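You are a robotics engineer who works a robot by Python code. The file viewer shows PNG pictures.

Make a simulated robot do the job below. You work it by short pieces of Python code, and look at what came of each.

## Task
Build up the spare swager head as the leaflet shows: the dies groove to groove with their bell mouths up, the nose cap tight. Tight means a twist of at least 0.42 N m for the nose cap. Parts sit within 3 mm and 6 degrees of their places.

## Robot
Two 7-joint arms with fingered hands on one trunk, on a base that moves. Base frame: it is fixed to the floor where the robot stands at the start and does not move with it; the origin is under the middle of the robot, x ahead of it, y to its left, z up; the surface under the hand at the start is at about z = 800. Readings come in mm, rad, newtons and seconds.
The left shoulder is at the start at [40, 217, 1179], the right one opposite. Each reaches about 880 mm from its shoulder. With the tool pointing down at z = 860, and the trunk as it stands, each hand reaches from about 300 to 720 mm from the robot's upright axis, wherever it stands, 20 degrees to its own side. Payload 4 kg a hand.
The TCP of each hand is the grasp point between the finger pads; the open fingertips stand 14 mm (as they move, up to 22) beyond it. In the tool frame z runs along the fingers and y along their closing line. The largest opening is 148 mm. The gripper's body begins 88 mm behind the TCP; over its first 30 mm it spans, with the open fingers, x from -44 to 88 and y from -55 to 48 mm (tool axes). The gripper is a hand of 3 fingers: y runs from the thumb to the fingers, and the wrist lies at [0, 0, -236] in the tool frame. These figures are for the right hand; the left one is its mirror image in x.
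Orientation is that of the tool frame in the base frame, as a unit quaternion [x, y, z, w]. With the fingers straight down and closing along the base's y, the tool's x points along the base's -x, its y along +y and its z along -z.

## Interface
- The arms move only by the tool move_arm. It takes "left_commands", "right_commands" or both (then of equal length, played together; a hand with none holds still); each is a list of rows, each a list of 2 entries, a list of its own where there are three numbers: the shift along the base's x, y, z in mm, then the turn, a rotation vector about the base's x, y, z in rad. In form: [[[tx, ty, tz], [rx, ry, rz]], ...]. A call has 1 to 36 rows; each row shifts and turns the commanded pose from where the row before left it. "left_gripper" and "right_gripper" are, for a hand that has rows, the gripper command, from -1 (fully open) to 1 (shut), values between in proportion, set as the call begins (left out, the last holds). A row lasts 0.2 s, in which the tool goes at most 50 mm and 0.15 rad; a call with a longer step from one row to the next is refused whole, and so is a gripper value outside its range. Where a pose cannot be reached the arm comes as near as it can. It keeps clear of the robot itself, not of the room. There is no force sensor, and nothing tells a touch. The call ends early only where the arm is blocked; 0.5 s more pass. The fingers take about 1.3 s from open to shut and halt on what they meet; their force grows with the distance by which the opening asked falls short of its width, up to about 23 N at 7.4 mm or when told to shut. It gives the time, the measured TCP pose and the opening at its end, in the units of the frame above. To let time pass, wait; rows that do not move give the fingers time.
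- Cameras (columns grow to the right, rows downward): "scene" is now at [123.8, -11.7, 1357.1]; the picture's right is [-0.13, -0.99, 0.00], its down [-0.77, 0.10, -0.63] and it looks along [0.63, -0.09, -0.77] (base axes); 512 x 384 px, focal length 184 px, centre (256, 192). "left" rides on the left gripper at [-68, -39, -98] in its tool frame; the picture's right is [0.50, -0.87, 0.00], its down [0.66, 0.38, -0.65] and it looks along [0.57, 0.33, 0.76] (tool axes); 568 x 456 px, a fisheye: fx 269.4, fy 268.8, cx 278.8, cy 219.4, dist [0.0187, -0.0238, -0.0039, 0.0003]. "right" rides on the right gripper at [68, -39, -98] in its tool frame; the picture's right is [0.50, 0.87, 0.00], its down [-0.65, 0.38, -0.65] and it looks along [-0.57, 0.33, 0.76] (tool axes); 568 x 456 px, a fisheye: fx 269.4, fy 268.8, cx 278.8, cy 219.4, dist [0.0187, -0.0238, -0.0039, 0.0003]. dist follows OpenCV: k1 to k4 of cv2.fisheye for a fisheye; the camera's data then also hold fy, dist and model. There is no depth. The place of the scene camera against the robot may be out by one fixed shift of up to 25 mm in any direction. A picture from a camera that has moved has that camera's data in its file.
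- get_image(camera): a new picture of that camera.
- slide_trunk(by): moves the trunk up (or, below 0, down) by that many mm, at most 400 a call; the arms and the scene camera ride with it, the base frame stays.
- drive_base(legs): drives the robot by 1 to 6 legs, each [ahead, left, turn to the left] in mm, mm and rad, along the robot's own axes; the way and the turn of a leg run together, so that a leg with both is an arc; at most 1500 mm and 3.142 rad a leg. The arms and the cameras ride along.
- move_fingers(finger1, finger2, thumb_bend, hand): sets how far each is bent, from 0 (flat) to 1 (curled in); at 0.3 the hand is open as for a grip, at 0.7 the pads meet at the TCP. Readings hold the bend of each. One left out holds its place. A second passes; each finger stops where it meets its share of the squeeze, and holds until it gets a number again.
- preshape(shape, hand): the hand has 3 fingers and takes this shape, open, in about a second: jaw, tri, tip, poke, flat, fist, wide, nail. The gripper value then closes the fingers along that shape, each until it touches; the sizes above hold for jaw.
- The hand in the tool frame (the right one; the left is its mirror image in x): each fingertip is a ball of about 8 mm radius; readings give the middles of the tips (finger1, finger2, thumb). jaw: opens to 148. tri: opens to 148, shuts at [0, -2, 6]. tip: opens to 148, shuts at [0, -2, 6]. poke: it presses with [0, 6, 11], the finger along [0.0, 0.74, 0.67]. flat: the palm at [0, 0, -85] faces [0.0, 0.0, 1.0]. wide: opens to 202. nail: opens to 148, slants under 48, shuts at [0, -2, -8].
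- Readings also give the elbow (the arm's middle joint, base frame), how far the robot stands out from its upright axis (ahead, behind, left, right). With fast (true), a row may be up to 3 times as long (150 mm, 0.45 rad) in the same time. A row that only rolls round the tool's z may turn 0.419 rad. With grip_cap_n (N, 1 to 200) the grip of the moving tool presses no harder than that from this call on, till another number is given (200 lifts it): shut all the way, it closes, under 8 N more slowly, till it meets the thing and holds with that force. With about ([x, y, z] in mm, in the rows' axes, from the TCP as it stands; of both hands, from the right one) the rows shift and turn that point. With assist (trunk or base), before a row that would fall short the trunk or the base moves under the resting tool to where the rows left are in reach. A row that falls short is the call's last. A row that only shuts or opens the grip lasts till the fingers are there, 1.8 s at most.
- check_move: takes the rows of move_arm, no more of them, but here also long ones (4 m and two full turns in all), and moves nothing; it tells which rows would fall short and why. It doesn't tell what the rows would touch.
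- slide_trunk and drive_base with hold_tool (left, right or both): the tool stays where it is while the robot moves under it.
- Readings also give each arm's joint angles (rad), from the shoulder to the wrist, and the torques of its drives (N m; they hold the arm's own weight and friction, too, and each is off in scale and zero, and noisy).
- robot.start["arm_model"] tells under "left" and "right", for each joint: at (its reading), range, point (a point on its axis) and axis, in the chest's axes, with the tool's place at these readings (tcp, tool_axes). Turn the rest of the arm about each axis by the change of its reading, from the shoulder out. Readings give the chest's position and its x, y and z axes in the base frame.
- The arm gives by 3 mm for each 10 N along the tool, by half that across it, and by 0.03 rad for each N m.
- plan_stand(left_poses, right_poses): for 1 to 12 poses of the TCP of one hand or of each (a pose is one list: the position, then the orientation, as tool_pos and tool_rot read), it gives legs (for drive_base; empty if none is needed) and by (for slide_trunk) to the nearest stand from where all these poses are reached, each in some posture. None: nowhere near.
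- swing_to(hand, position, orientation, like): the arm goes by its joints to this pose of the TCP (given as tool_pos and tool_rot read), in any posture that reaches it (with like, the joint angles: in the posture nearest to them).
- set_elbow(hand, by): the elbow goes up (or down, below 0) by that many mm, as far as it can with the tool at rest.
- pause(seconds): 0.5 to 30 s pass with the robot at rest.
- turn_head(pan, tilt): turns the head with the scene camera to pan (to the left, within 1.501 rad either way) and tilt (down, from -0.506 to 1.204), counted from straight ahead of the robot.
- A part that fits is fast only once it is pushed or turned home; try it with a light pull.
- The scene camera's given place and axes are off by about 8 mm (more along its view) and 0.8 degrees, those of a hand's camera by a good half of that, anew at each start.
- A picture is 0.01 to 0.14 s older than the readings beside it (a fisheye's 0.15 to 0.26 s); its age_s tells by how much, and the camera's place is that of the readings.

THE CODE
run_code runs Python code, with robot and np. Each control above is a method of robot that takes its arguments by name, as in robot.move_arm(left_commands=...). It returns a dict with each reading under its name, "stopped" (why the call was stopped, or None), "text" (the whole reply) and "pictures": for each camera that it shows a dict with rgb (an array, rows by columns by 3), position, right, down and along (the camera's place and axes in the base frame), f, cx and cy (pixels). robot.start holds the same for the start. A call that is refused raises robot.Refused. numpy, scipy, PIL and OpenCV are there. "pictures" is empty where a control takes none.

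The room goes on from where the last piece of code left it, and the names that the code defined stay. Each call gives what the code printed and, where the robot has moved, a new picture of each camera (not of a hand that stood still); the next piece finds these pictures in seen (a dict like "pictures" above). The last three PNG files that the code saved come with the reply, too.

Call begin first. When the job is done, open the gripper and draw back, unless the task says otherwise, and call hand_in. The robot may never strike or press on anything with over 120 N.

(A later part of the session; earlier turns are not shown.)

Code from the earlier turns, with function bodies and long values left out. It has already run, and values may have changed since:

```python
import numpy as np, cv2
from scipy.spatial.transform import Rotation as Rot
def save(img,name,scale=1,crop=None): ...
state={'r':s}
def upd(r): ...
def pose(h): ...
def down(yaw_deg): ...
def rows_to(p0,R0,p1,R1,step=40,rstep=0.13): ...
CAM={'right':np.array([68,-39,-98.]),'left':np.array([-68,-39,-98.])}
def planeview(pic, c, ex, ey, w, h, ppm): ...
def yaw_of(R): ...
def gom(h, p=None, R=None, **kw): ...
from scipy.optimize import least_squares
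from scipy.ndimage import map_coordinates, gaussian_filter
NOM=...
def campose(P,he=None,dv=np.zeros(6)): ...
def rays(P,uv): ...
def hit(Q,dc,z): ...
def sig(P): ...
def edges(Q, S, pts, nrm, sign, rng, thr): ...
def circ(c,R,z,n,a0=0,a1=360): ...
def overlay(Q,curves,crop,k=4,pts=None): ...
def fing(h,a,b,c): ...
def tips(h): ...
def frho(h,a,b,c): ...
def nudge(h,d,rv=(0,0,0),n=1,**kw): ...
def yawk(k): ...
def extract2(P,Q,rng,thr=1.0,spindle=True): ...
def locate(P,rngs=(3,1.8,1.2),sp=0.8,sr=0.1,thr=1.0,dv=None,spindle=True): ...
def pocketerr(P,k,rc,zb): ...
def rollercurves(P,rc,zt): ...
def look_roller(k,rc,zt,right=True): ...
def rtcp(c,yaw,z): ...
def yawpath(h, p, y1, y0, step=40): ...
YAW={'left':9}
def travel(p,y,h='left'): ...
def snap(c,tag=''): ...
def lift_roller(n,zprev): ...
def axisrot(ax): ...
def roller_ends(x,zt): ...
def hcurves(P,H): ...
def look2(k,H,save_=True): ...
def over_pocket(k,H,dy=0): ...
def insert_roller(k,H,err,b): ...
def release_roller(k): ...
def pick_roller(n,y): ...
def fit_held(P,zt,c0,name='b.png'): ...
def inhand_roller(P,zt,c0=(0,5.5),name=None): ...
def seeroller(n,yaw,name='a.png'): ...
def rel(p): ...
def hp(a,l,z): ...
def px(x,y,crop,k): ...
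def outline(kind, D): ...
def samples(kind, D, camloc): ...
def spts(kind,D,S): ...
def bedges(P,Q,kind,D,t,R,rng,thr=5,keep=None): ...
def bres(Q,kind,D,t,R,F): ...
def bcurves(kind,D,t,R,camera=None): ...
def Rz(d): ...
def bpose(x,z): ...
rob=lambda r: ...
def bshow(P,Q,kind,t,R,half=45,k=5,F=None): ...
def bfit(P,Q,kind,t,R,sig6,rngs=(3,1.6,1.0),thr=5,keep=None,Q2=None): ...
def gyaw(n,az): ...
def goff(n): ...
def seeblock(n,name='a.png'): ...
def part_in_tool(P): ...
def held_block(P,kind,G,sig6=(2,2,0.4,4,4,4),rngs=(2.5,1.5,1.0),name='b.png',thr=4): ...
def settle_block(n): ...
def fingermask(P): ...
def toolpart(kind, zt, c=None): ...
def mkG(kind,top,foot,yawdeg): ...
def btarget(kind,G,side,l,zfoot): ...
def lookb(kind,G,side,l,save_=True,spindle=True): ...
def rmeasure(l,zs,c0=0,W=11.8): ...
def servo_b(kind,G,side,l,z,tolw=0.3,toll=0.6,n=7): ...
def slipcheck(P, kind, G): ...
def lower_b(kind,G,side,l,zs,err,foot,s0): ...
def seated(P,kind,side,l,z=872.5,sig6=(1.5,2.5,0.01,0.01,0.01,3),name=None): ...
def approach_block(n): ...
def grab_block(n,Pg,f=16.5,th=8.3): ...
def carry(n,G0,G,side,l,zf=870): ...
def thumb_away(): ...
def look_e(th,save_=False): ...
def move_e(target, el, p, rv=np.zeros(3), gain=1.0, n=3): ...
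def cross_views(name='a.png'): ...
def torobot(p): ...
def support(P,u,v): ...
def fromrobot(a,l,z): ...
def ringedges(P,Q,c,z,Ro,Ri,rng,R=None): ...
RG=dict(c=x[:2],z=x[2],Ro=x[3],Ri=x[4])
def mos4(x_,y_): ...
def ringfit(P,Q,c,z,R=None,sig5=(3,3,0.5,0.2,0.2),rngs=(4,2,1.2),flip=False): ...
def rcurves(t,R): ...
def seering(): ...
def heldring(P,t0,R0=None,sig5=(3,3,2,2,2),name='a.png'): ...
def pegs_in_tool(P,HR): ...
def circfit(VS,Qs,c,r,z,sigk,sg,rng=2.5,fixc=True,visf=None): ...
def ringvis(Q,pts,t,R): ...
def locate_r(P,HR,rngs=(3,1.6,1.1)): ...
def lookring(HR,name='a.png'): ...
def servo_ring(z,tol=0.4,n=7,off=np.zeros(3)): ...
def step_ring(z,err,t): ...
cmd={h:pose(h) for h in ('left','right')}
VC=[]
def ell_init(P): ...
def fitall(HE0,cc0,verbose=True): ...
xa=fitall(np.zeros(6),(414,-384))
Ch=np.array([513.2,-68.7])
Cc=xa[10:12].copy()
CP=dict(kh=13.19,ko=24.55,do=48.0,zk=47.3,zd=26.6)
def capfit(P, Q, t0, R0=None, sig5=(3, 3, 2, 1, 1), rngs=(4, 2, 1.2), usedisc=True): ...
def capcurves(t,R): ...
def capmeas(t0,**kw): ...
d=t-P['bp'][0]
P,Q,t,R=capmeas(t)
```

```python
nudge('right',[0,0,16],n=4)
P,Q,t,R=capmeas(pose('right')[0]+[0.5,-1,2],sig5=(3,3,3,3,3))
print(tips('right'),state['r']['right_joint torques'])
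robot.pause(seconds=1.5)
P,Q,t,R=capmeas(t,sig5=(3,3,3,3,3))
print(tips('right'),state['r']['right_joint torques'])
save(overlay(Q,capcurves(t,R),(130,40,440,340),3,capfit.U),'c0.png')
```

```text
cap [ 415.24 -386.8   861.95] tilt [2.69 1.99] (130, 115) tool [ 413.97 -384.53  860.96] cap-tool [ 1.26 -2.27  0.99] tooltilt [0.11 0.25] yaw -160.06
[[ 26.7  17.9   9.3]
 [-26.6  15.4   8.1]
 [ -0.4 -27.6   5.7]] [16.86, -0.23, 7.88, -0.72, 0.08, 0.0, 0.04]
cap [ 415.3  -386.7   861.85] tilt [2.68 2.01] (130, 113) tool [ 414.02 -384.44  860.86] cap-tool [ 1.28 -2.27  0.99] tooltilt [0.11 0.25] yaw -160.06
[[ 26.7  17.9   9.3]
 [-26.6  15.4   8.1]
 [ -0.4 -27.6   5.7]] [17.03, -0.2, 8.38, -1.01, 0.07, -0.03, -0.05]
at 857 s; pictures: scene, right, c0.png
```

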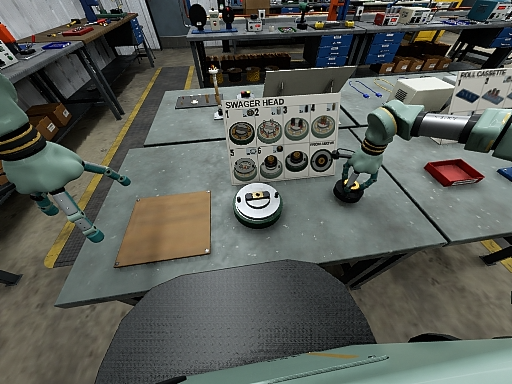

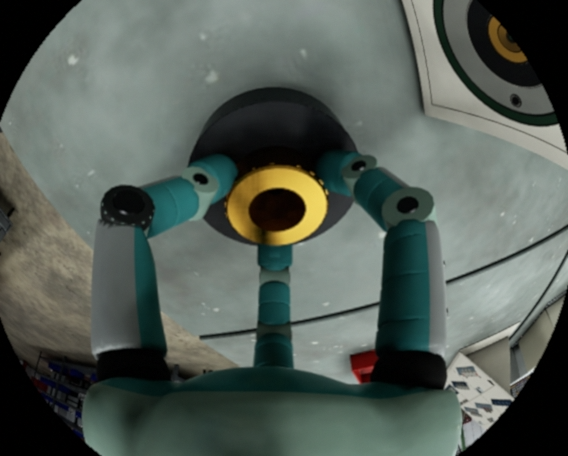

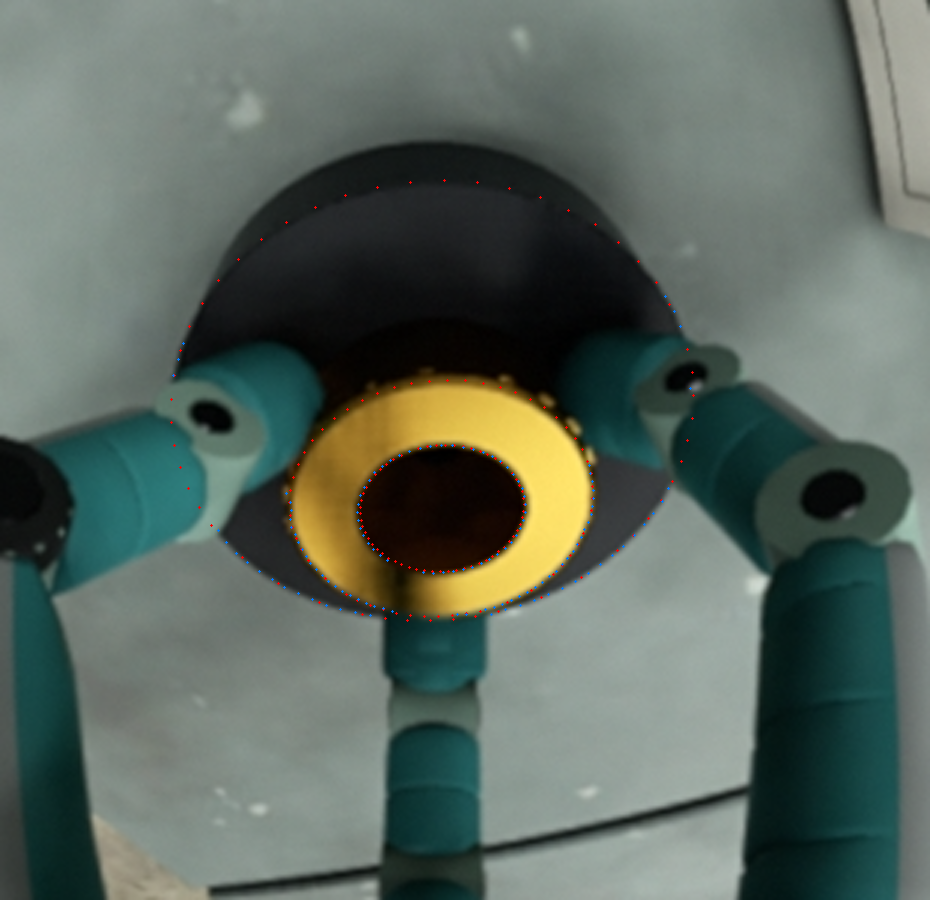

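```python
def intool(P,t,R):
    p,Rt=P['bp']; return Rt.inv().apply(t-p),Rt.inv()*R
def fromtool(P,it):
    p,Rt=P['bp']; return p+Rt.apply(it[0]),Rt*it[1]
def tiltof(R):
    a=R.apply([0,0,1.]); v=np.cross([0,0,1.],a); return v   # rotation vector taking z to the axis
IT=intool(P,t,R)
def toolfor(t,yaw):
    # tool pose that puts the cap's knob top at t, level, at this yaw
    Rt=down(yaw); v=tiltof(Rt*IT[1]); Rt=Rot.from_rotvec(-v)*Rt
    return np.asarray(t,float)-Rt.apply(IT[0]),Rt
gom('right',*toolfor([415,-385,965],200),step=15,rstep=0.05)
P=snap('right'); Q=campose(P); t,R=capfit(P,Q,*fromtool(P,IT),sig5=(2,2,2,3,3)); print(t,np.degrees(tiltof(R)),capfit.x,capfit.q)
gom('right',*toolfor([*Ch,965],240),step=18,rstep=0.05)
P=snap('right'); Q=campose(P); t,R=capfit(P,Q,*fromtool(P,IT),sig5=(2,2,2,3,3)); print(t,np.degrees(tiltof(R)),capfit.x,capfit.q)
print(tips('right'),state['r']['right_joint angles'])
YAW['right']=240
save(overlay(Q,capcurves(t,R)+[circ(Ch,RG['Ro'],850.8,90)[0]],(130,10,440,310),3,capfit.U),'c0.png')
```

```text
right t 859.3 pos [ 416.8 -382.   963.3] cmd-err [ 3.04  0.78 -0.56] rot-err deg [-0.34 -0.16 -0.19] w 36.9 stopped None
[ 417.14 -384.7   964.11] [-0.3   0.11  0.  ] [ 0.09 -0.06 -0.13  0.11  0.22] (131, 112)
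right t 865.0 pos [509.6 -67.6 964. ] cmd-err [-1.23  0.2   0.14] rot-err deg [-0.07  0.22  0.15] w 36.8 stopped None
[511.35 -69.23 964.25] [ 0.03  0.75 -0.  ] [ 0.29 -0.1  -0.39  0.14  0.5 ] (133, 108)
[[ 26.7  17.9   9.3]
 [-26.6  15.4   8.1]
 [  0.3 -26.7   7. ]] [1.778, 0.421, -1.784, 1.789, -1.97, 1.67, -2.107]
at 866 s; pictures: scene, right, c0.png
```

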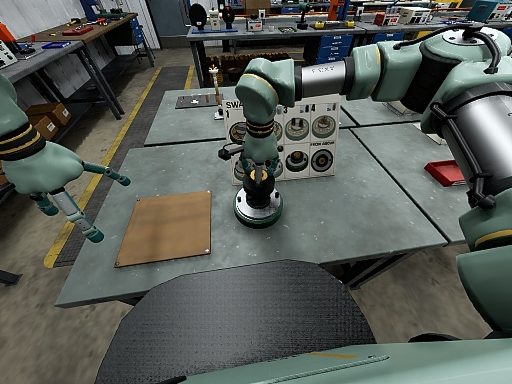

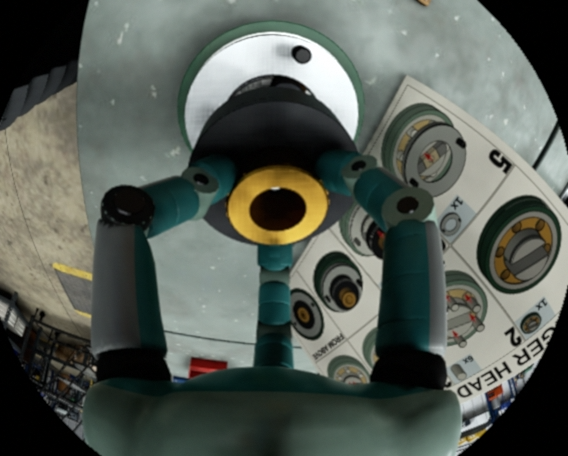

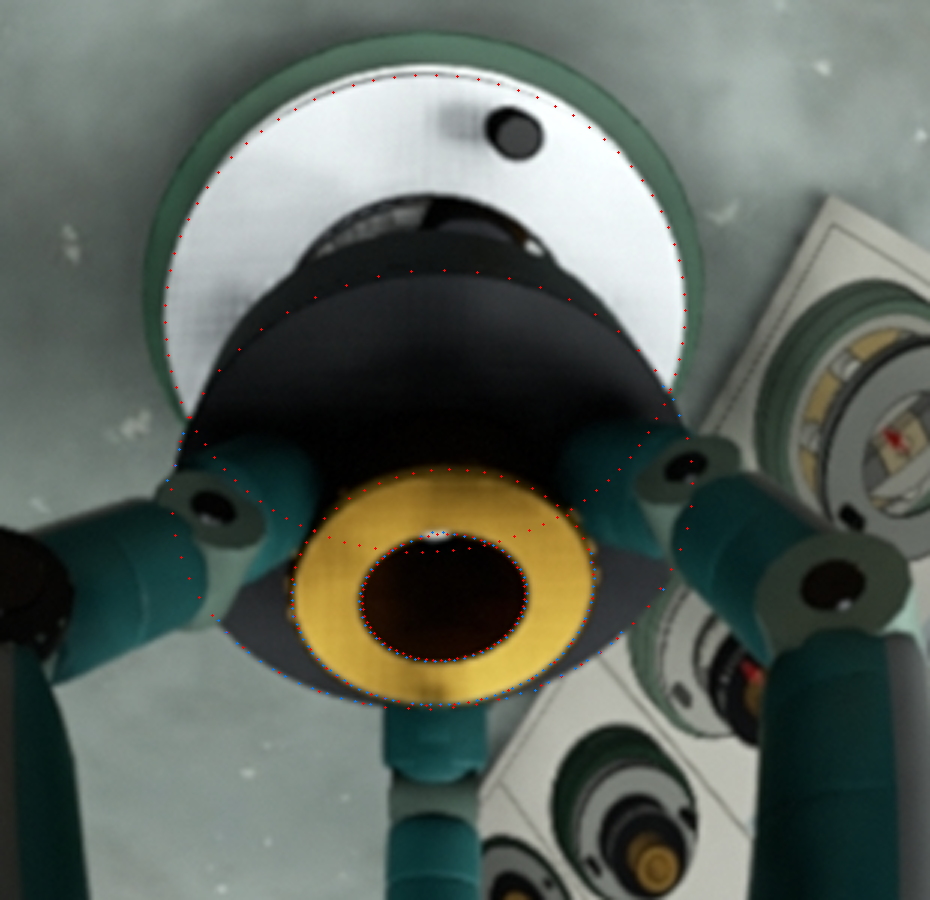

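```python
IT=intool(P,t,R)
def obsposeL(az,el,dist,roll,target,up_off=24):
    a,e_=np.radians([az,el]); u=np.array([np.cos(a)*np.cos(e_),np.sin(a)*np.cos(e_),np.sin(e_)])
    cp=np.asarray(target,float)+dist*u; los=-u
    up=np.array([0,0,1.])-los[2]*los; up/=np.linalg.norm(up)
    dn=Rot.from_rotvec(np.radians(roll)*los).apply(up)
    o=np.radians(up_off); al=np.cos(o)*los+np.sin(o)*dn; d2=-np.sin(o)*los+np.cos(o)*dn
    Rc=Rot.from_matrix(np.array([np.cross(d2,al),d2,al]).T); R=Rc*NOM['left'].inv()
    return cp-R.apply(CAM['left']),R
tg=np.array([*Ch,860.])
for az,el,dist in ((100,10,270),(90,10,270),(110,10,260)):
    p,Rr=obsposeL(az,el,dist,0,tg,22)
    rows=rows_to(*pose('left'),p,Rr,40,0.13)
    c=robot.check_move(left_commands=rows); print(az,np.round(p),np.round(Rr.apply([0,0,1]),2),np.round(p+Rr.apply(CAM['left'])),len(rows),c['text'])
```

```text
100 [489.  71. 929.] [ 0.15 -0.86 -0.48] [467. 193. 907.] 10 every row is in reach
left fingertips at the last pose, as now bent (base frame): [[416.0, 72.0, 890.0], [496.0, 26.0, 998.0], [555.0, 97.0, 890.0]]
90 [513.  74. 929.] [-0.   -0.88 -0.48] [513. 197. 907.] 10 every row is in reach
left fingertips at the last pose, as now bent (base frame): [[442.0, 87.0, 890.0], [513.0, 28.0, 998.0], [584.0, 87.0, 890.0]]
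110 [468.  56. 927.] [ 0.3  -0.82 -0.48] [426. 172. 905.] 9 left hand would fall short: row 7, 9 (row 7: joint 4 at its end (1 is at the shoulder); short by 31.0 mm and 0.122 rad; another posture of the arm reaches the last pose; with assist the robot looks for a place from which the rows are in reach)
left fingertips at the last pose, as now bent (base frame): [[395.0, 44.0, 888.0], [482.0, 13.0, 996.0], [529.0, 93.0, 888.0]]
at 866 s; pictures: scene
```

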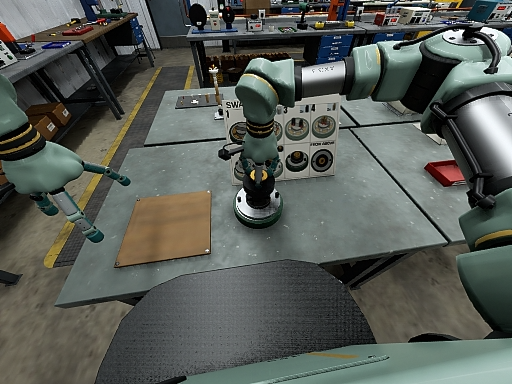

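```python
fing('left',0.3,0.3,0.66)
pL,RL=obsposeL(97,9,285,0,tg,22)
gom('left',pL,RL,step=30,rstep=0.1)
print(state['r']['left_joint angles'],state['r']['left_elbow'])
def sideview(PL,w=220,h=150,ppm=4,zc=870):
    QL=campose(PL); v=np.array([*Ch,0])-QL['position']; v[2]=0; v/=np.linalg.norm(v)
    rt=np.cross(v,[0,0,1.])
    return planeview(QL,[*Ch,zc],rt,np.array([0,0,-1.]),w,h,ppm)
PL=snap('left'); save(sideview(PL),'s0.png')
```

```text
left t 871.0 pos [494.4  87.6 927.5] cmd-err [ 0.27 -0.83 -0.93] rot-err deg [0.03 0.08 0.07] w 75.9 stopped None
[0.752, 0.969, -1.1, 2.302, -2.346, 0.688, 2.046] [424.2, 576.1, 1023.1]
at 871 s; pictures: scene, left, s0.png
```

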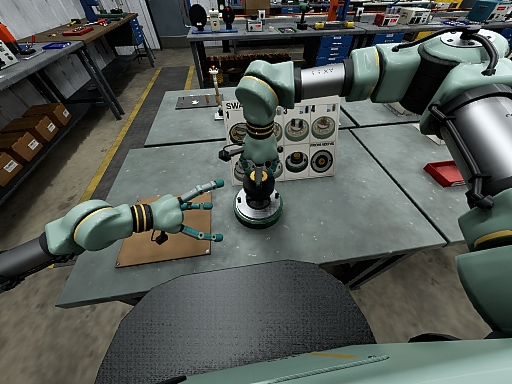

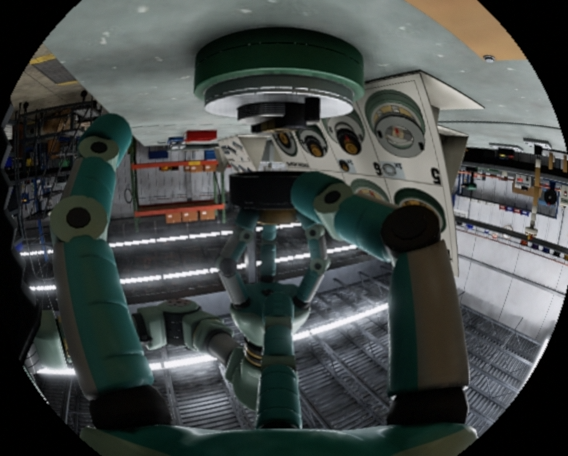

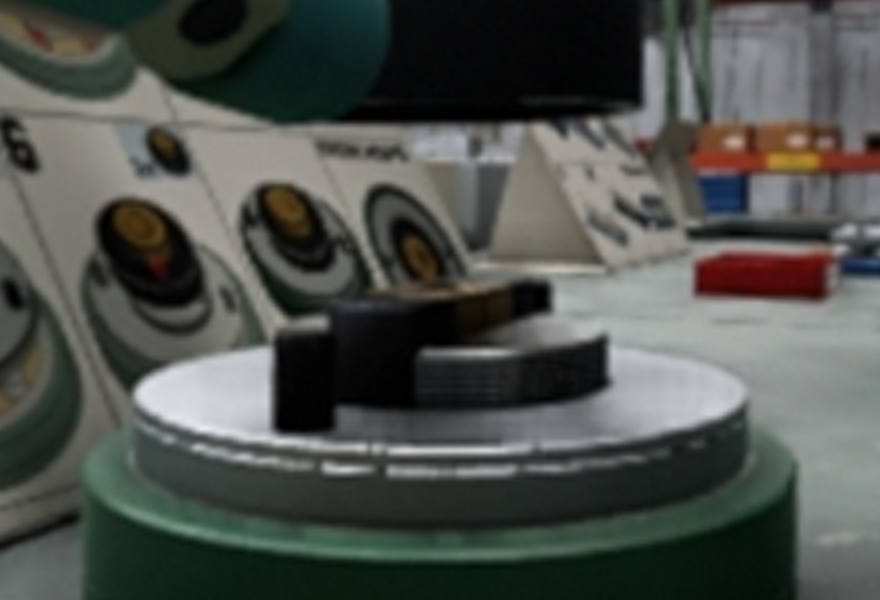

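```python
fing('left',0.3,0.66,0.3)
def ringouter(P,Q,c,z=850.8):
    # centre of the ring from its outer edge and the green body's edge, as seen by the right camera
    x=np.array(c,float)
    for rng in (3,1.5,1.0):
        p,n=circ(x,RG['Ro'],z,180); m=((Q['position']-p)*n).sum(1)<0; p,n=p[m],n[m]
        U,_=edges(Q,sig(P)['B'],p,n,-1,rng,12)
        if len(U): U=U[fingermask(P)[np.round(U[:,1]).astype(int),np.round(U[:,0]).astype(int)]==0]
        dc=rays(P,U); X=hit(Q,dc,z)
        x=least_squares(lambda x:np.r_[rob((np.linalg.norm(X-x,axis=1)-RG['Ro'])/0.3),(x-c)/1.0],x).x
    ringouter.U=U
    return x
def capfit2(P,Q,t0,R0,sig5=(2,2,2,2,2),rngs=(3,1.5,1.0)):
    x=np.zeros(5); sig5=np.array(sig5,float)
    mk=lambda x:(np.array(t0,float)+x[:3],Rot.from_rotvec(np.radians([x[3],x[4],0]))*R0)
    Rm=np.array([Q['right'],Q['down'],Q['along']]); o=Q['position']
    CS=[('kh',CP['kh'],0,'Y',1,8),('ko',CP['ko'],0,'Y',-1,8),('do',CP['do'],CP['zd']-CP['zk'],'L',1,8),('db',CP['db'],-CP['zk'],'L',1,8)]
    def res(x,F):
        t,R=mk(x); ax=R.apply([0,0,1.]); r=[]
        for (nm,rad,dz,*_),(U,dc) in zip(CS,F):
            if not len(U): continue
            tt=t+dz*ax; d=dc@Rm; X=o+d*(((tt-o)@ax)/(d@ax))[:,None]; r.append(np.linalg.norm(X-tt,axis=1)-rad)
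        return np.concatenate(r)
    for rng in rngs:
        t,R=mk(x); F=[]
        for nm,rad,dz,k,sg,th in CS:
            p,n=circ((0,0),rad,dz,120 if rad>30 else 60); p,n=R.apply(p)+t,R.apply(n)
            s=((o-p)*n).sum(1)
            m=np.ones(len(p),bool) if nm=='kh' else (s>0 if nm=='db' else s<0); p,n=p[m],n[m]
            U,_=edges(Q,sig(P)[k],p,n,sg,rng,th)
            if len(U): U=U[fingermask(P)[np.round(U[:,1]).astype(int),np.round(U[:,0]).astype(int)]==0]
            F.append((U,rays(P,U) if len(U) else None))
        so=least_squares(lambda x:np.r_[rob(res(x,F)/0.4),x/sig5],x,x_scale=sig5); x=so.x
    r=res(x,F); capfit.q=(len(r),int((abs(r)<0.35).sum())); capfit.U=np.vstack([f[0] for f in F if len(f[0])]); capfit.x=x
    return mk(x)
# bottom radius from the table views
rr=[]
for i,Pv in enumerate(VC):
    Qv=campose(Pv,xa[:6],xa[18+6*(5+i):24+6*(5+i)]); p,n=circ(Cc,48,800,120); m=((Qv['position']-p)*n).sum(1)>0
    U,_=edges(Qv,sig(Pv)['L'],p[m],n[m],1,3,5); rr.append(np.median(np.linalg.norm(hit(Qv,rays(Pv,U),800)-Cc,axis=1)))
print(np.round(rr,2)); CP['db']=float(np.median(rr))
def look(sv=True,zc=880):
    global P,Q,t,R,IT,PL,cr
    P=snap('right'); Q=campose(P); t,R=capfit2(P,Q,*fromtool(P,IT)); IT=intool(P,t,R); cr=ringouter(P,Q,Ch)
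    b=t-CP['zk']*R.apply([0,0,1.])
    print('knob top',np.round(t,2),'bottom',np.round(b,2),'tilt',np.round(np.degrees(tiltof(R))[:2],2),'x',np.round(capfit.x,2),capfit.q,'ring',np.round(cr,2),'tool',np.round(P['bp'][0],2),'cmd',np.round(cmd['right'][0],2))
    print('  torques',state['r']['right_joint torques'],'tips',np.round(np.linalg.norm(tips('right')[:,:2],axis=1),1),tips('right')[:,2])
    if sv:
        PL=snap('left'); QL=campose(PL)
        a=overlay(Q,capcurves(t,R)+[circ(Ch,RG['Ro'],850.8,90)[0],R.apply(circ((0,0),CP['db'],-CP['zk'],90)[0])+t],(130,10,440,310),2)
        s=sideview(PL,zc=zc); save(np.hstack([a,s]),'s0.png')
    return b
gom('right',*toolfor([*Ch,930],240),step=10,rstep=0.05)
b=look()
```

```text
[47.65 47.8  47.76 47.64 47.6 ]
right t 874.3 pos [508.5 -67.7 929.1] cmd-err [-2.04 -0.   -0.12] rot-err deg [ 0.02 -0.1  -0.2 ] w 36.8 stopped None
knob top [510.96 -68.32 929.25] bottom [511.05 -68.18 881.95] tilt [ 0.16 -0.11] x [-0.06  0.27  0.37  0.21 -0.04] (175, 162) ring [512.61 -69.02] tool [508.37 -67.57 928.1 ] cmd [510.54 -67.7  929.22]
  torques [20.07, 0.69, 8.55, -1.15, -0.02, -0.11, -0.03] tips [32.1 30.7 26.7] [9.3 8.1 7. ]
at 875 s; pictures: scene, right, left, s0.png
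```

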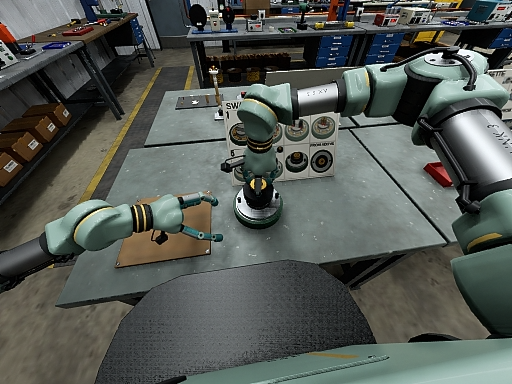

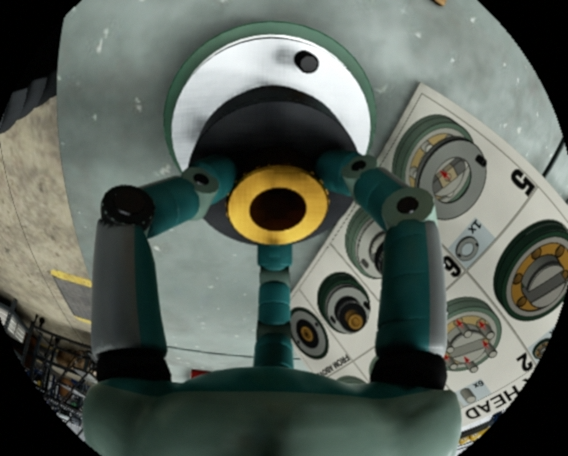

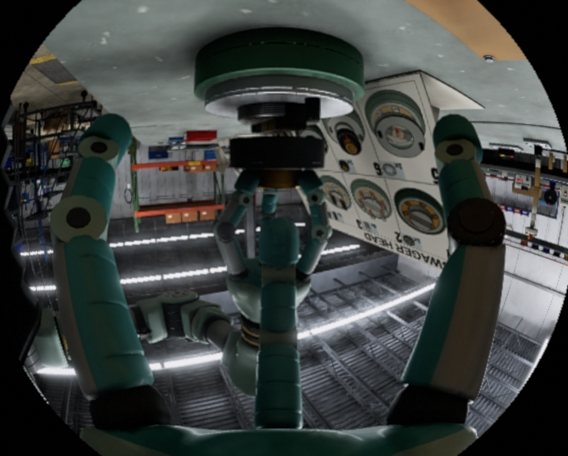

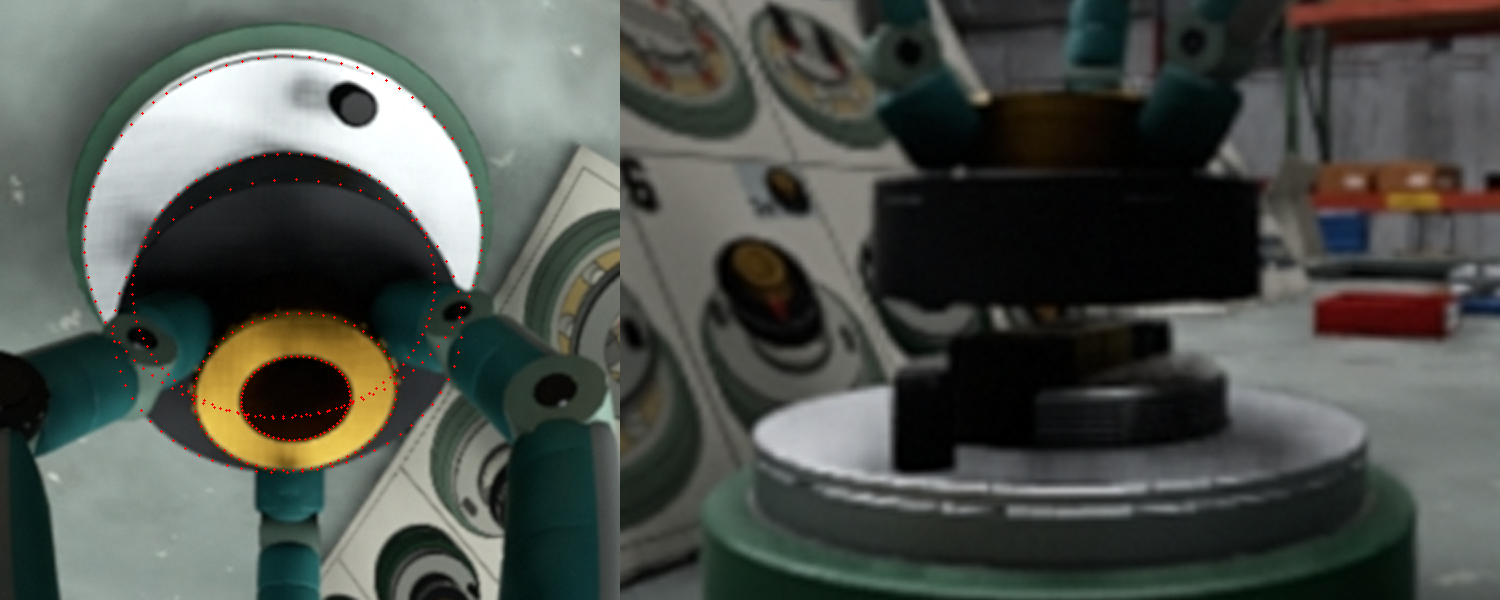

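```python
def centre(b,dz,gain=1.0):
    c=0.5*(cr+Ch) if np.linalg.norm(cr-Ch)<1.5 else cr
    d=(cr-b[:2])*gain
    nudge('right',[d[0],d[1],dz],n=max(1,int(np.ceil(abs(dz)/3))))
centre(b,-5); b=look(False)
centre(b,-1); b=look()
```

```text
knob top [512.3  -69.28 924.08] bottom [512.39 -69.12 876.78] tilt [ 0.19 -0.1 ] x [ 0.01  0.01  0.01 -0.01 -0.  ] (174, 158) ring [512.21 -68.38] tool [509.7  -68.54 922.92] cmd [512.1  -68.54 924.22]
  torques [19.98, -0.39, 8.48, -1.02, -0.11, -0.09, -0.03] tips [32.1 30.7 26.7] [9.3 8.1 7. ]
knob top [511.56 -68.79 922.59] bottom [511.65 -68.64 875.29] tilt [ 0.18 -0.11] x [ 0.02  0.    0.01 -0.   -0.02] (174, 165) ring [512.25 -68.26] tool [508.93 -68.05 921.42] cmd [511.93 -67.79 923.22]
  torques [19.96, 0.28, 8.67, -1.02, -0.08, -0.1, -0.04] tips [32.1 30.7 26.7] [9.3 8.1 7. ]
at 878 s; pictures: scene, right, s0.png
```

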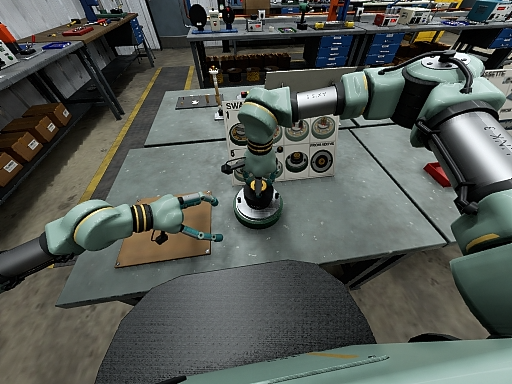

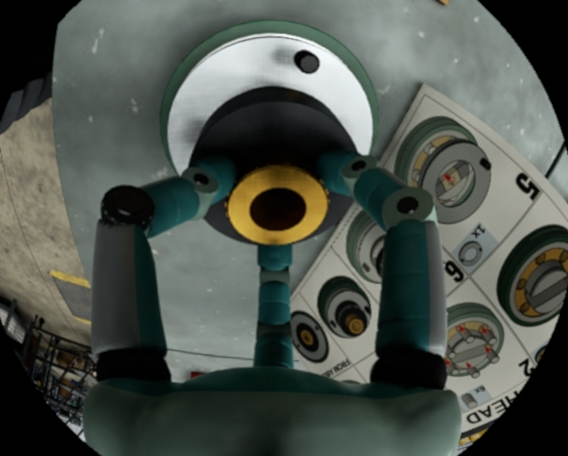

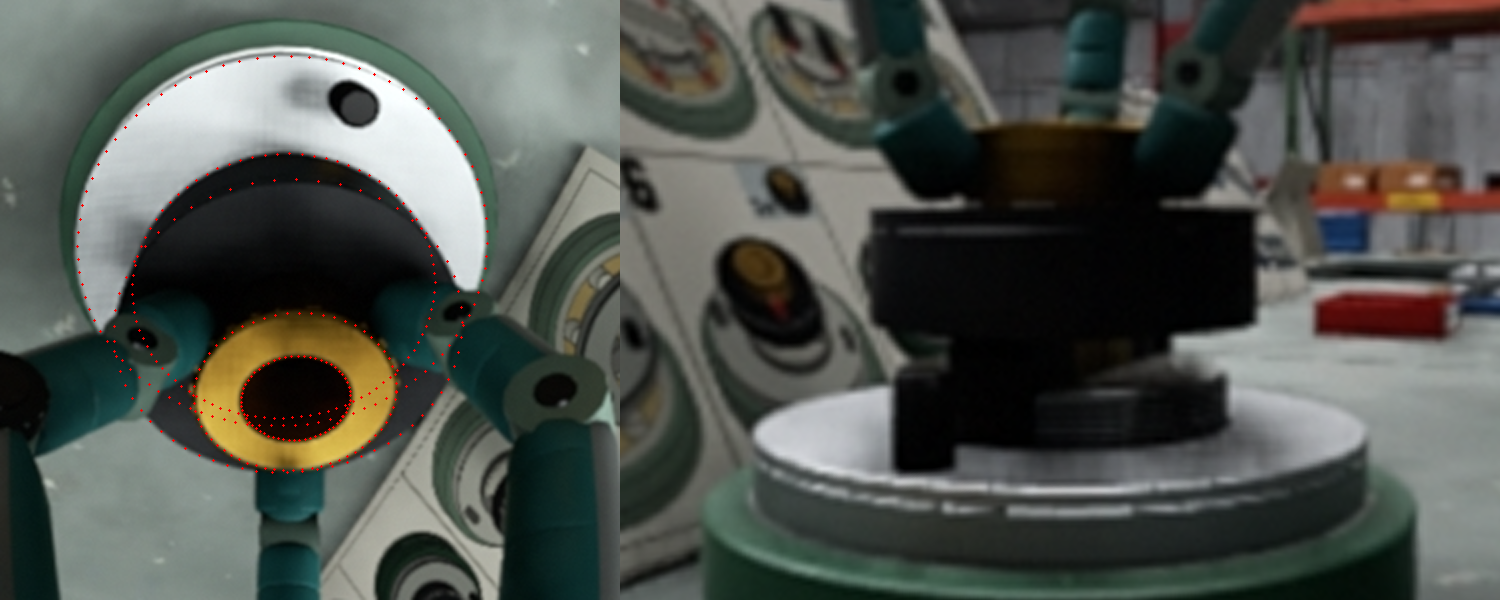

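```python
nudge('right',[0.8,0.3,-3]); b=look(False)
for i in range(5):
    z0=b[2]
    centre(b,-3.5,0.6); b=look(False)
    if z0-b[2]<2.2 or np.abs(capfit.x[2:]).max()>0.5: print('contact?'); break
b=look()
```

```text
knob top [511.8  -68.25 920.85] bottom [511.84 -68.09 873.55] tilt [ 0.2  -0.04] x [ 0.   -0.07 -0.08  0.    0.02] (172, 167) ring [511.74 -68.07] tool [509.17 -67.44 919.77] cmd [512.73 -67.49 920.22]
  torques [19.61, -0.38, 8.52, -1.18, -0.09, -0.19, -0.06] tips [32.1 30.7 26.7] [9.3 8.1 7. ]
knob top [512.83 -69.68 915.68] bottom [512.75 -69.1  868.38] tilt [0.7 0.1] x [ 0.08 -0.14 -0.06  0.49  0.1 ] (173, 169) ring [512.66 -69.16] tool [510.12 -68.73 914.65] cmd [512.67 -67.48 916.72]
  torques [20.63, -0.13, 8.33, -1.12, -0.13, 0.02, 0.0] tips [32.1 30.7 26.7] [9.3 8.1 7. ]
knob top [513.19 -69.56 912.88] bottom [513.18 -68.96 865.58] tilt [0.72 0.01] x [-0.02 -0.    0.02 -0.01 -0.05] (171, 170) ring [512.81 -68.65] tool [510.5  -68.6  911.83] cmd [512.62 -67.52 913.22]
  torques [20.62, -0.13, 8.3, -0.78, -0.13, -0.03, -0.04] tips [32.1 30.7 26.7] [9.3 8.1 7. ]
knob top [512.6  -69.72 909.96] bottom [512.56 -69.15 862.66] tilt [0.69 0.05] x [ 0.03  0.02 -0.05 -0.05  0.06] (175, 174) ring [512.65 -69.21] tool [509.88 -68.78 908.97] cmd [512.39 -67.33 909.72]
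  torques [20.06, -0.02, 8.24, -0.87, -0.1, -0.02, -0.01] tips [32.1 30.7 26.7] [9.3 8.1 7. ]
knob top [512.67 -69.59 906.54] bottom [512.85 -68.45 859.26] tilt [ 1.38 -0.21] x [ 0.   -0.05  0.06  0.65 -0.23] (170, 168) ring [512.91 -68.71] tool [509.95 -68.61 905.5 ] cmd [512.44 -67.37 906.22]
  torques [20.42, 0.55, 7.93, -0.95, -0.02, 0.11, -0.05] tips [32.1 30.7 26.7] [9.3 8.1 7. ]
contact?
knob top [512.67 -69.5  906.56] bottom [512.89 -68.46 859.28] tilt [ 1.26 -0.27] x [-0.01  0.04 -0.03 -0.11 -0.05] (170, 166) ring [512.93 -68.69] tool [509.95 -68.56 905.55] cmd [512.44 -67.37 906.22]
  torques [20.0, 0.44, 8.02, -1.11, -0.09, 0.17, 0.03] tips [32.1 30.7 26.7] [9.3 8.1 7. ]
at 886 s; pictures: scene, right, s0.png
```

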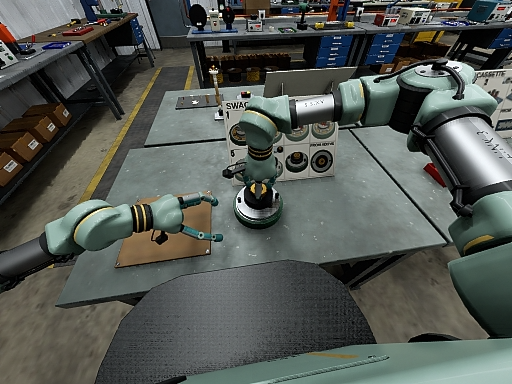

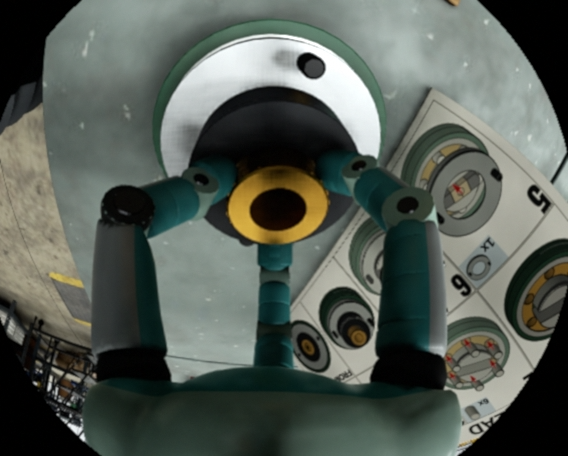

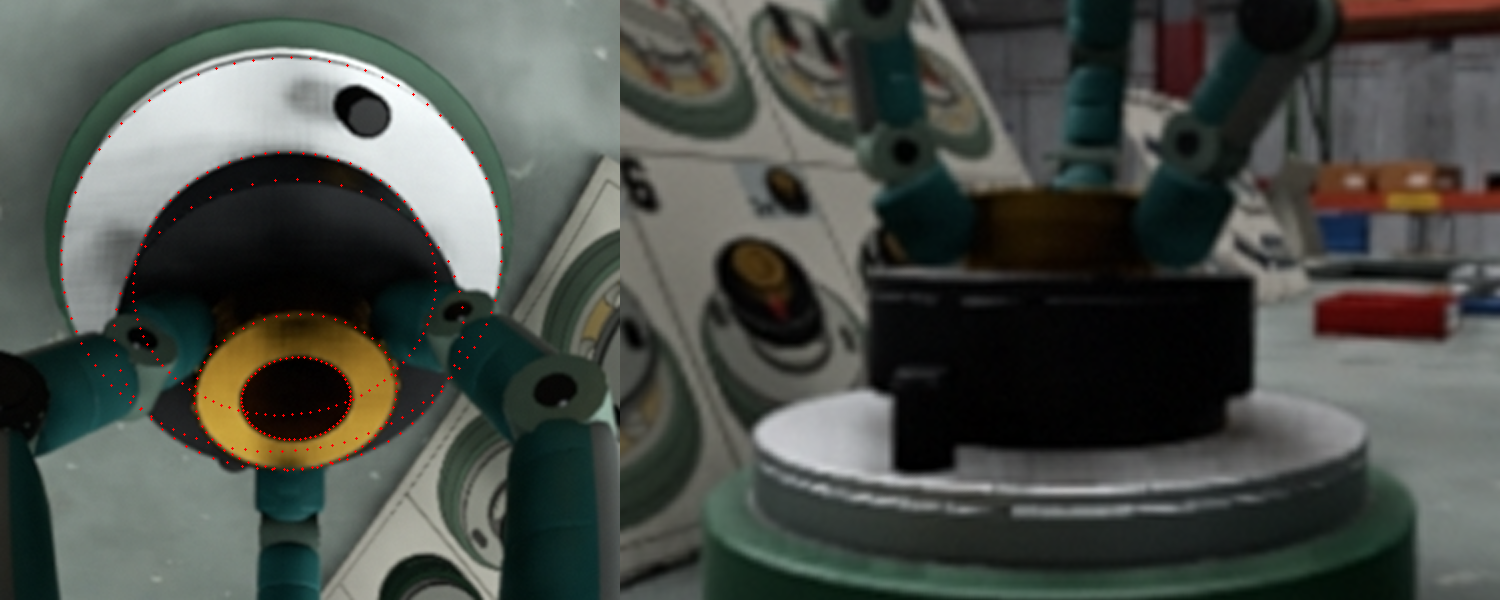

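```python
nudge('right',[0.3,1.0,-1.0]); b=look(False)
zs=[(cmd['right'][0][2],b[2])]
for i in range(4):
    d=np.clip((cr-t[:2])*0.5,-0.6,0.6)
    nudge('right',[d[0],d[1],-1.5]); b=look(False); zs.append((cmd['right'][0][2],b[2]))
    lag=(zs[0][0]-zs[-1][0])-(zs[0][1]-zs[-1][1])
    if lag>1.5: print('rests; lag',lag); break
b=look()
```

```text
knob top [512.61 -68.85 905.51] bottom [513.03 -67.72 858.22] tilt [ 1.36 -0.51] x [ 0.05 -0.05 -0.12  0.11 -0.18] (172, 166) ring [513.19 -68.41] tool [509.85 -67.86 904.61] cmd [512.74 -66.37 905.22]
  torques [20.08, -0.25, 8.24, -0.86, 0.04, 0.16, -0.09] tips [32.1 30.7 26.7] [9.3 8.1 7. ]
knob top [512.48 -68.1  903.83] bottom [512.49 -68.26 856.53] tilt [-0.19 -0.01] x [ 0.14  0.56 -0.27 -1.48  0.47] (173, 163) ring [512.42 -68.95] tool [509.57 -67.68 903.21] cmd [513.03 -66.15 903.72]
  torques [20.16, -0.38, 7.82, -1.17, -0.28, -0.18, 0.0] tips [32.1 30.7 26.7] [9.3 8.1 7. ]
knob top [512.37 -68.27 903.9 ] bottom [512.37 -68.43 856.6 ] tilt [-0.2  0. ] x [-0.02 -0.11  0.26  0.07  0.01] (174, 172) ring [512.27 -69.17] tool [509.48 -67.74 903.01] cmd [513.   -66.57 902.22]
  torques [18.46, 0.63, 6.76, -0.93, -0.09, -0.08, -0.1] tips [32.1 30.7 26.7] [9.3 8.1 7. ]
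knob top [513.16 -68.12 903.79] bottom [513.16 -68.26 856.49] tilt [-0.18 -0.01] x [ 0.13 -0.01  0.35  0.01  0.05] (170, 162) ring [513.03 -69.04] tool [510.14 -67.58 902.55] cmd [512.95 -67.02 900.72]
  torques [17.03, -0.18, 6.02, -1.2, -0.04, -0.12, 0.02] tips [32.1 30.7 26.7] [9.3 8.1 7. ]
rests; lag 2.7691669813862063
knob top [513.17 -68.08 903.85] bottom [513.19 -68.27 856.55] tilt [-0.23 -0.03] x [ 0.02  0.04  0.01 -0.06 -0.02] (174, 167) ring [513.09 -69.04] tool [510.14 -67.58 902.6 ] cmd [512.95 -67.02 900.72]
  torques [16.9, 0.09, 5.5, -0.31, -0.04, -0.12, -0.05] tips [32.1 30.7 26.7] [9.3 8.1 7. ]
at 890 s; pictures: scene, s0.png
```

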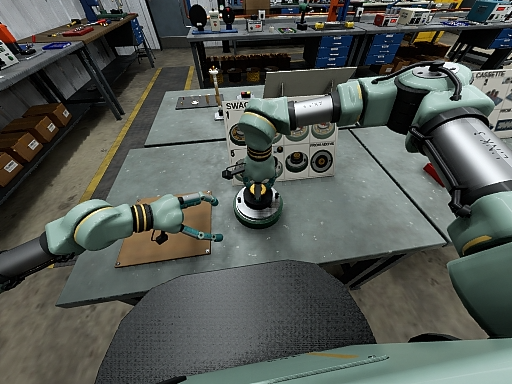

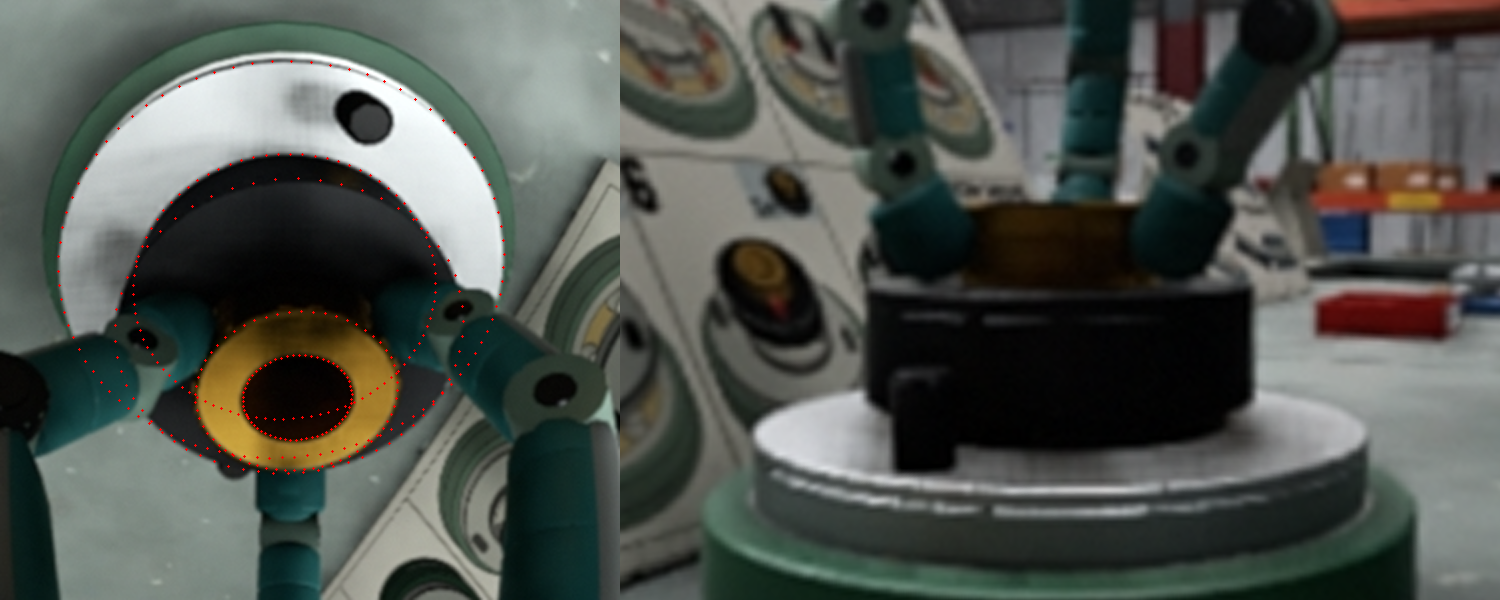

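```python
nudge('right',[0,0,2.0])
frho('right',40,40,40)
def look2(sv=True,zc=880,free=True):
    global P,Q,t,R,PL,cr
    P=snap('right'); Q=campose(P); t,R=capfit2(P,Q,t,Rot.identity(),sig5=(2,2,2,1,1)); cr=ringouter(P,Q,Ch); p,Rt=P['bp']
    print('knob top',np.round(t,2),'tilt',np.round(np.degrees(tiltof(R))[:2],2),capfit.q,'ring',np.round(cr,2),'tool',np.round(p,2),'cap-tool',np.round(t-p,2),'tooltilt',np.round(np.degrees(np.cross([0,0,-1],Rt.apply([0,0,1])))[:2],2),'yaw',round(yaw_of(Rt)%360,2))
    print('  torques',state['r']['right_joint torques'],'tips',np.round(np.linalg.norm(tips('right')[:,:2],axis=1),1),tips('right')[:,2],'j7',state['r']['right_joint angles'][6])
    if sv:
        PL=snap('left')
        a=overlay(Q,capcurves(t,R)+[circ(Ch,RG['Ro'],850.8,90)[0]],(130,10,440,310),2)
        s=sideview(PL,zc=zc); save(np.hstack([a,s]),'s0.png')
look2(False)
gom('right',[t[0],t[1],t[2]-2.0],down(265),step=5,rstep=0.08)
look2(False)
d=t-P['bp'][0]; nudge('right',[d[0],d[1],d[2]-2.5]); look2()
```

```text
knob top [513.3  -67.82 905.02] tilt [-0.28 -0.06] (183, 173) ring [513.25 -68.48] tool [509.95 -68.56 902.89] cap-tool [3.35 0.74 2.13] tooltilt [-1.02 -3.62] yaw 239.79
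  torques [17.84, 0.31, 6.59, -0.6, 0.0, -0.06, -0.06] tips [42.4 41.7 42. ] [5.4 6.1 5.5] j7 -2.023
right t 894.1 pos [515.2 -68.  902.7] cmd-err [ 1.9  -0.18 -0.32] rot-err deg [ 0.24 -0.09  0.13] w 56.8 stopped None
knob top [512.77 -67.46 904.53] tilt [-0.16 -0.21] (178, 162) ring [512.83 -68.14] tool [514.11 -67.93 901.95] cap-tool [-1.34  0.47  2.58] tooltilt [ 0.18 -0.04] yaw 265.1
  torques [18.13, 0.62, 6.64, -1.04, 0.03, -0.03, -0.09] tips [42.4 41.7 42. ] [5.4 6.1 5.5] j7 -2.538
knob top [513.12 -67.4  904.44] tilt [-0.12 -0.2 ] (174, 159) ring [513.2  -68.06] tool [512.65 -66.9  901.58] cap-tool [ 0.47 -0.51  2.86] tooltilt [ 0.22 -0.06] yaw 265.13
  torques [17.93, 0.29, 6.62, -0.79, 0.08, 0.01, -0.08] tips [42.4 41.7 42. ] [5.4 6.1 5.5] j7 -2.531
at 896 s; pictures: scene, right, s0.png
```

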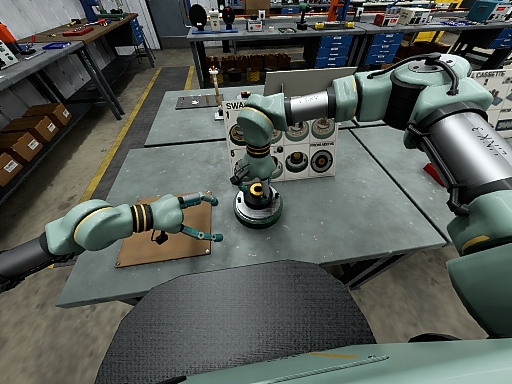

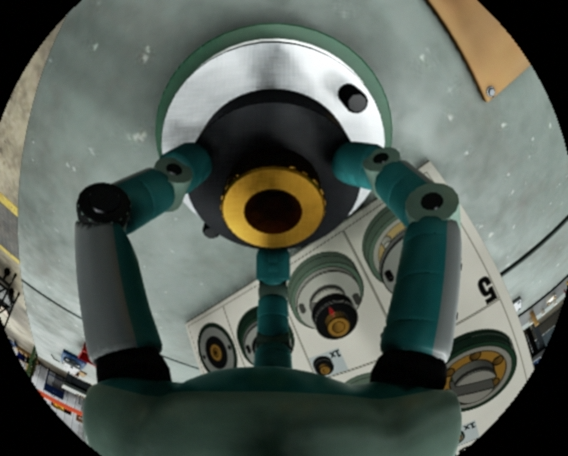

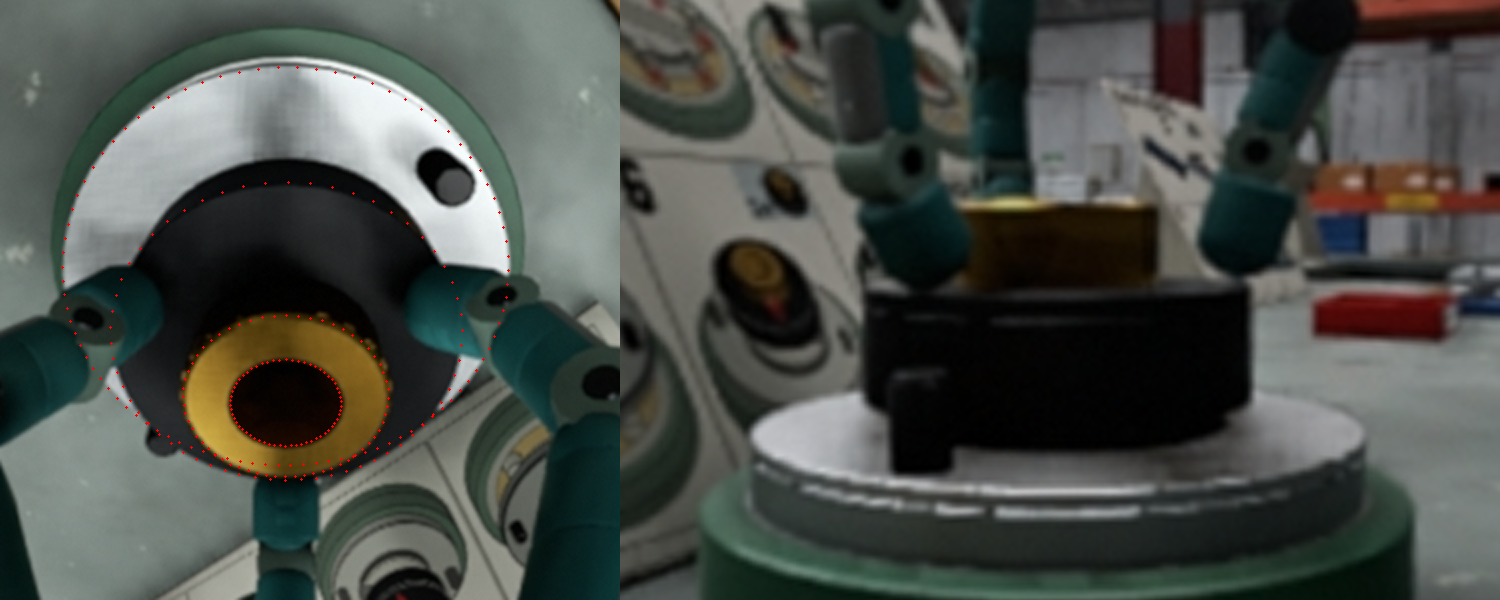

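```python
nudge('right',[0.4,-0.5,0])
frho('right',33,33,31); frho('right',22,22,27)
look2(False)
def sideedges(PL):
    s=sideview(PL,ppm=4,zc=880).astype(float).mean(2)
    # peg: dark bar on the bright ring, rows 450..462 ; ring outline at rows 436..444 ; disc top
    row=s[452:462].mean(0); g=np.gradient(gaussian_filter(row,2.0))
    i=150+np.argmin(g[150:420]); 
    ro=s[434:442].mean(0); go=np.gradient(gaussian_filter(ro,2.0)); l=100+np.argmax(go[100:180]); r_=700+np.argmin(go[700:790])
    col=s[:,628:638].mean(1)  # right flank of the skirt vs background
    return (i-(l+r_)/2)/4,(l+r_)/8-110
def tq(n=6):
    return np.mean([upd(robot.pause(seconds=0.5))['right_joint torques'] for _ in range(n)],0)
PL=snap('left'); print('peg',sideedges(PL),'tq',np.round(tq(),2))
YC=265.; LOG=[]
def turn(deg,dz=0,n=None,meas=True):
    global YC,PL
    d=np.clip((t[:2]-P['bp'][0][:2])*0,-1,1)
    n=n or int(np.ceil(abs(deg)/7.5))
    nudge('right',[d[0],d[1],dz],(0,0,-np.radians(deg)),n); YC-=deg
    if meas:
        look2(False); PL=snap('left'); q=tq(3); y=yaw_of(pose('right')[1]); e=(y-YC+180)%360-180
        LOG.append((YC,e,q[6],t[2],*sideedges(PL)))
        print('  >> yawcmd',YC,'yaw lag',round(e,2),'j7 tq',round(q[6],3),'peg',sideedges(PL))
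turn(30,-1.0); turn(30,-0.3)
look2()
```

```text
knob top [512.28 -68.63 904.28] tilt [-0.24 -0.15] (168, 157) ring [512.29 -69.5 ] tool [511.19 -68.24 903.1 ] cap-tool [ 1.09 -0.39  1.18] tooltilt [ 0.08 -0.16] yaw 265.22
  torques [16.7, 0.48, 6.03, -1.1, -0.04, -0.15, 0.03] tips [30.6 31.1 29.2] [7.9 8.3 6.7] j7 -2.532
peg (np.float64(-41.625), np.float64(-1.125)) tq [17.21  0.23  6.   -1.06 -0.07 -0.16  0.05]
knob top [513.29 -68.24 903.67] tilt [-0.27 -0.02] (174, 172) ring [513.21 -69.19] tool [512.43 -67.16 902.31] cap-tool [ 0.86 -1.08  1.36] tooltilt [-0.18 -0.19] yaw 235.29
  torques [16.34, -0.17, 5.45, -1.41, -0.24, -0.29, 0.03] tips [30.2 31.2 29.2] [8.5 8.4 6.7] j7 -2.028
  >> yawcmd 235.0 yaw lag 0.28 j7 tq -0.027 peg (np.float64(-41.75), np.float64(-0.5))
knob top [513.42 -67.89 903.93] tilt [-0.15  0.04] (158, 149) ring [513.29 -68.61] tool [512.69 -66.5  902.47] cap-tool [ 0.73 -1.39  1.46] tooltilt [-0.17 -0.06] yaw 205.29
  torques [15.88, 0.76, 4.73, -0.8, 0.06, 0.37, 0.06] tips [32.  30.5 28.2] [7.9 7.8 5.4] j7 -1.525
  >> yawcmd 205.0 yaw lag 0.29 j7 tq 0.017 peg (np.float64(-41.625), np.float64(-0.625))
knob top [513.42 -67.84 903.92] tilt [-0.17  0.03] (156, 146) ring [513.29 -68.56] tool [512.7  -66.45 902.47] cap-tool [ 0.73 -1.39  1.45] tooltilt [-0.17 -0.06] yaw 205.29
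  torques [16.01, 0.95, 4.65, -0.29, 0.21, 0.41, -0.03] tips [32.  30.5 28.2] [7.9 7.8 5.4] j7 -1.525
at 912 s; pictures: scene, right, s0.png
```

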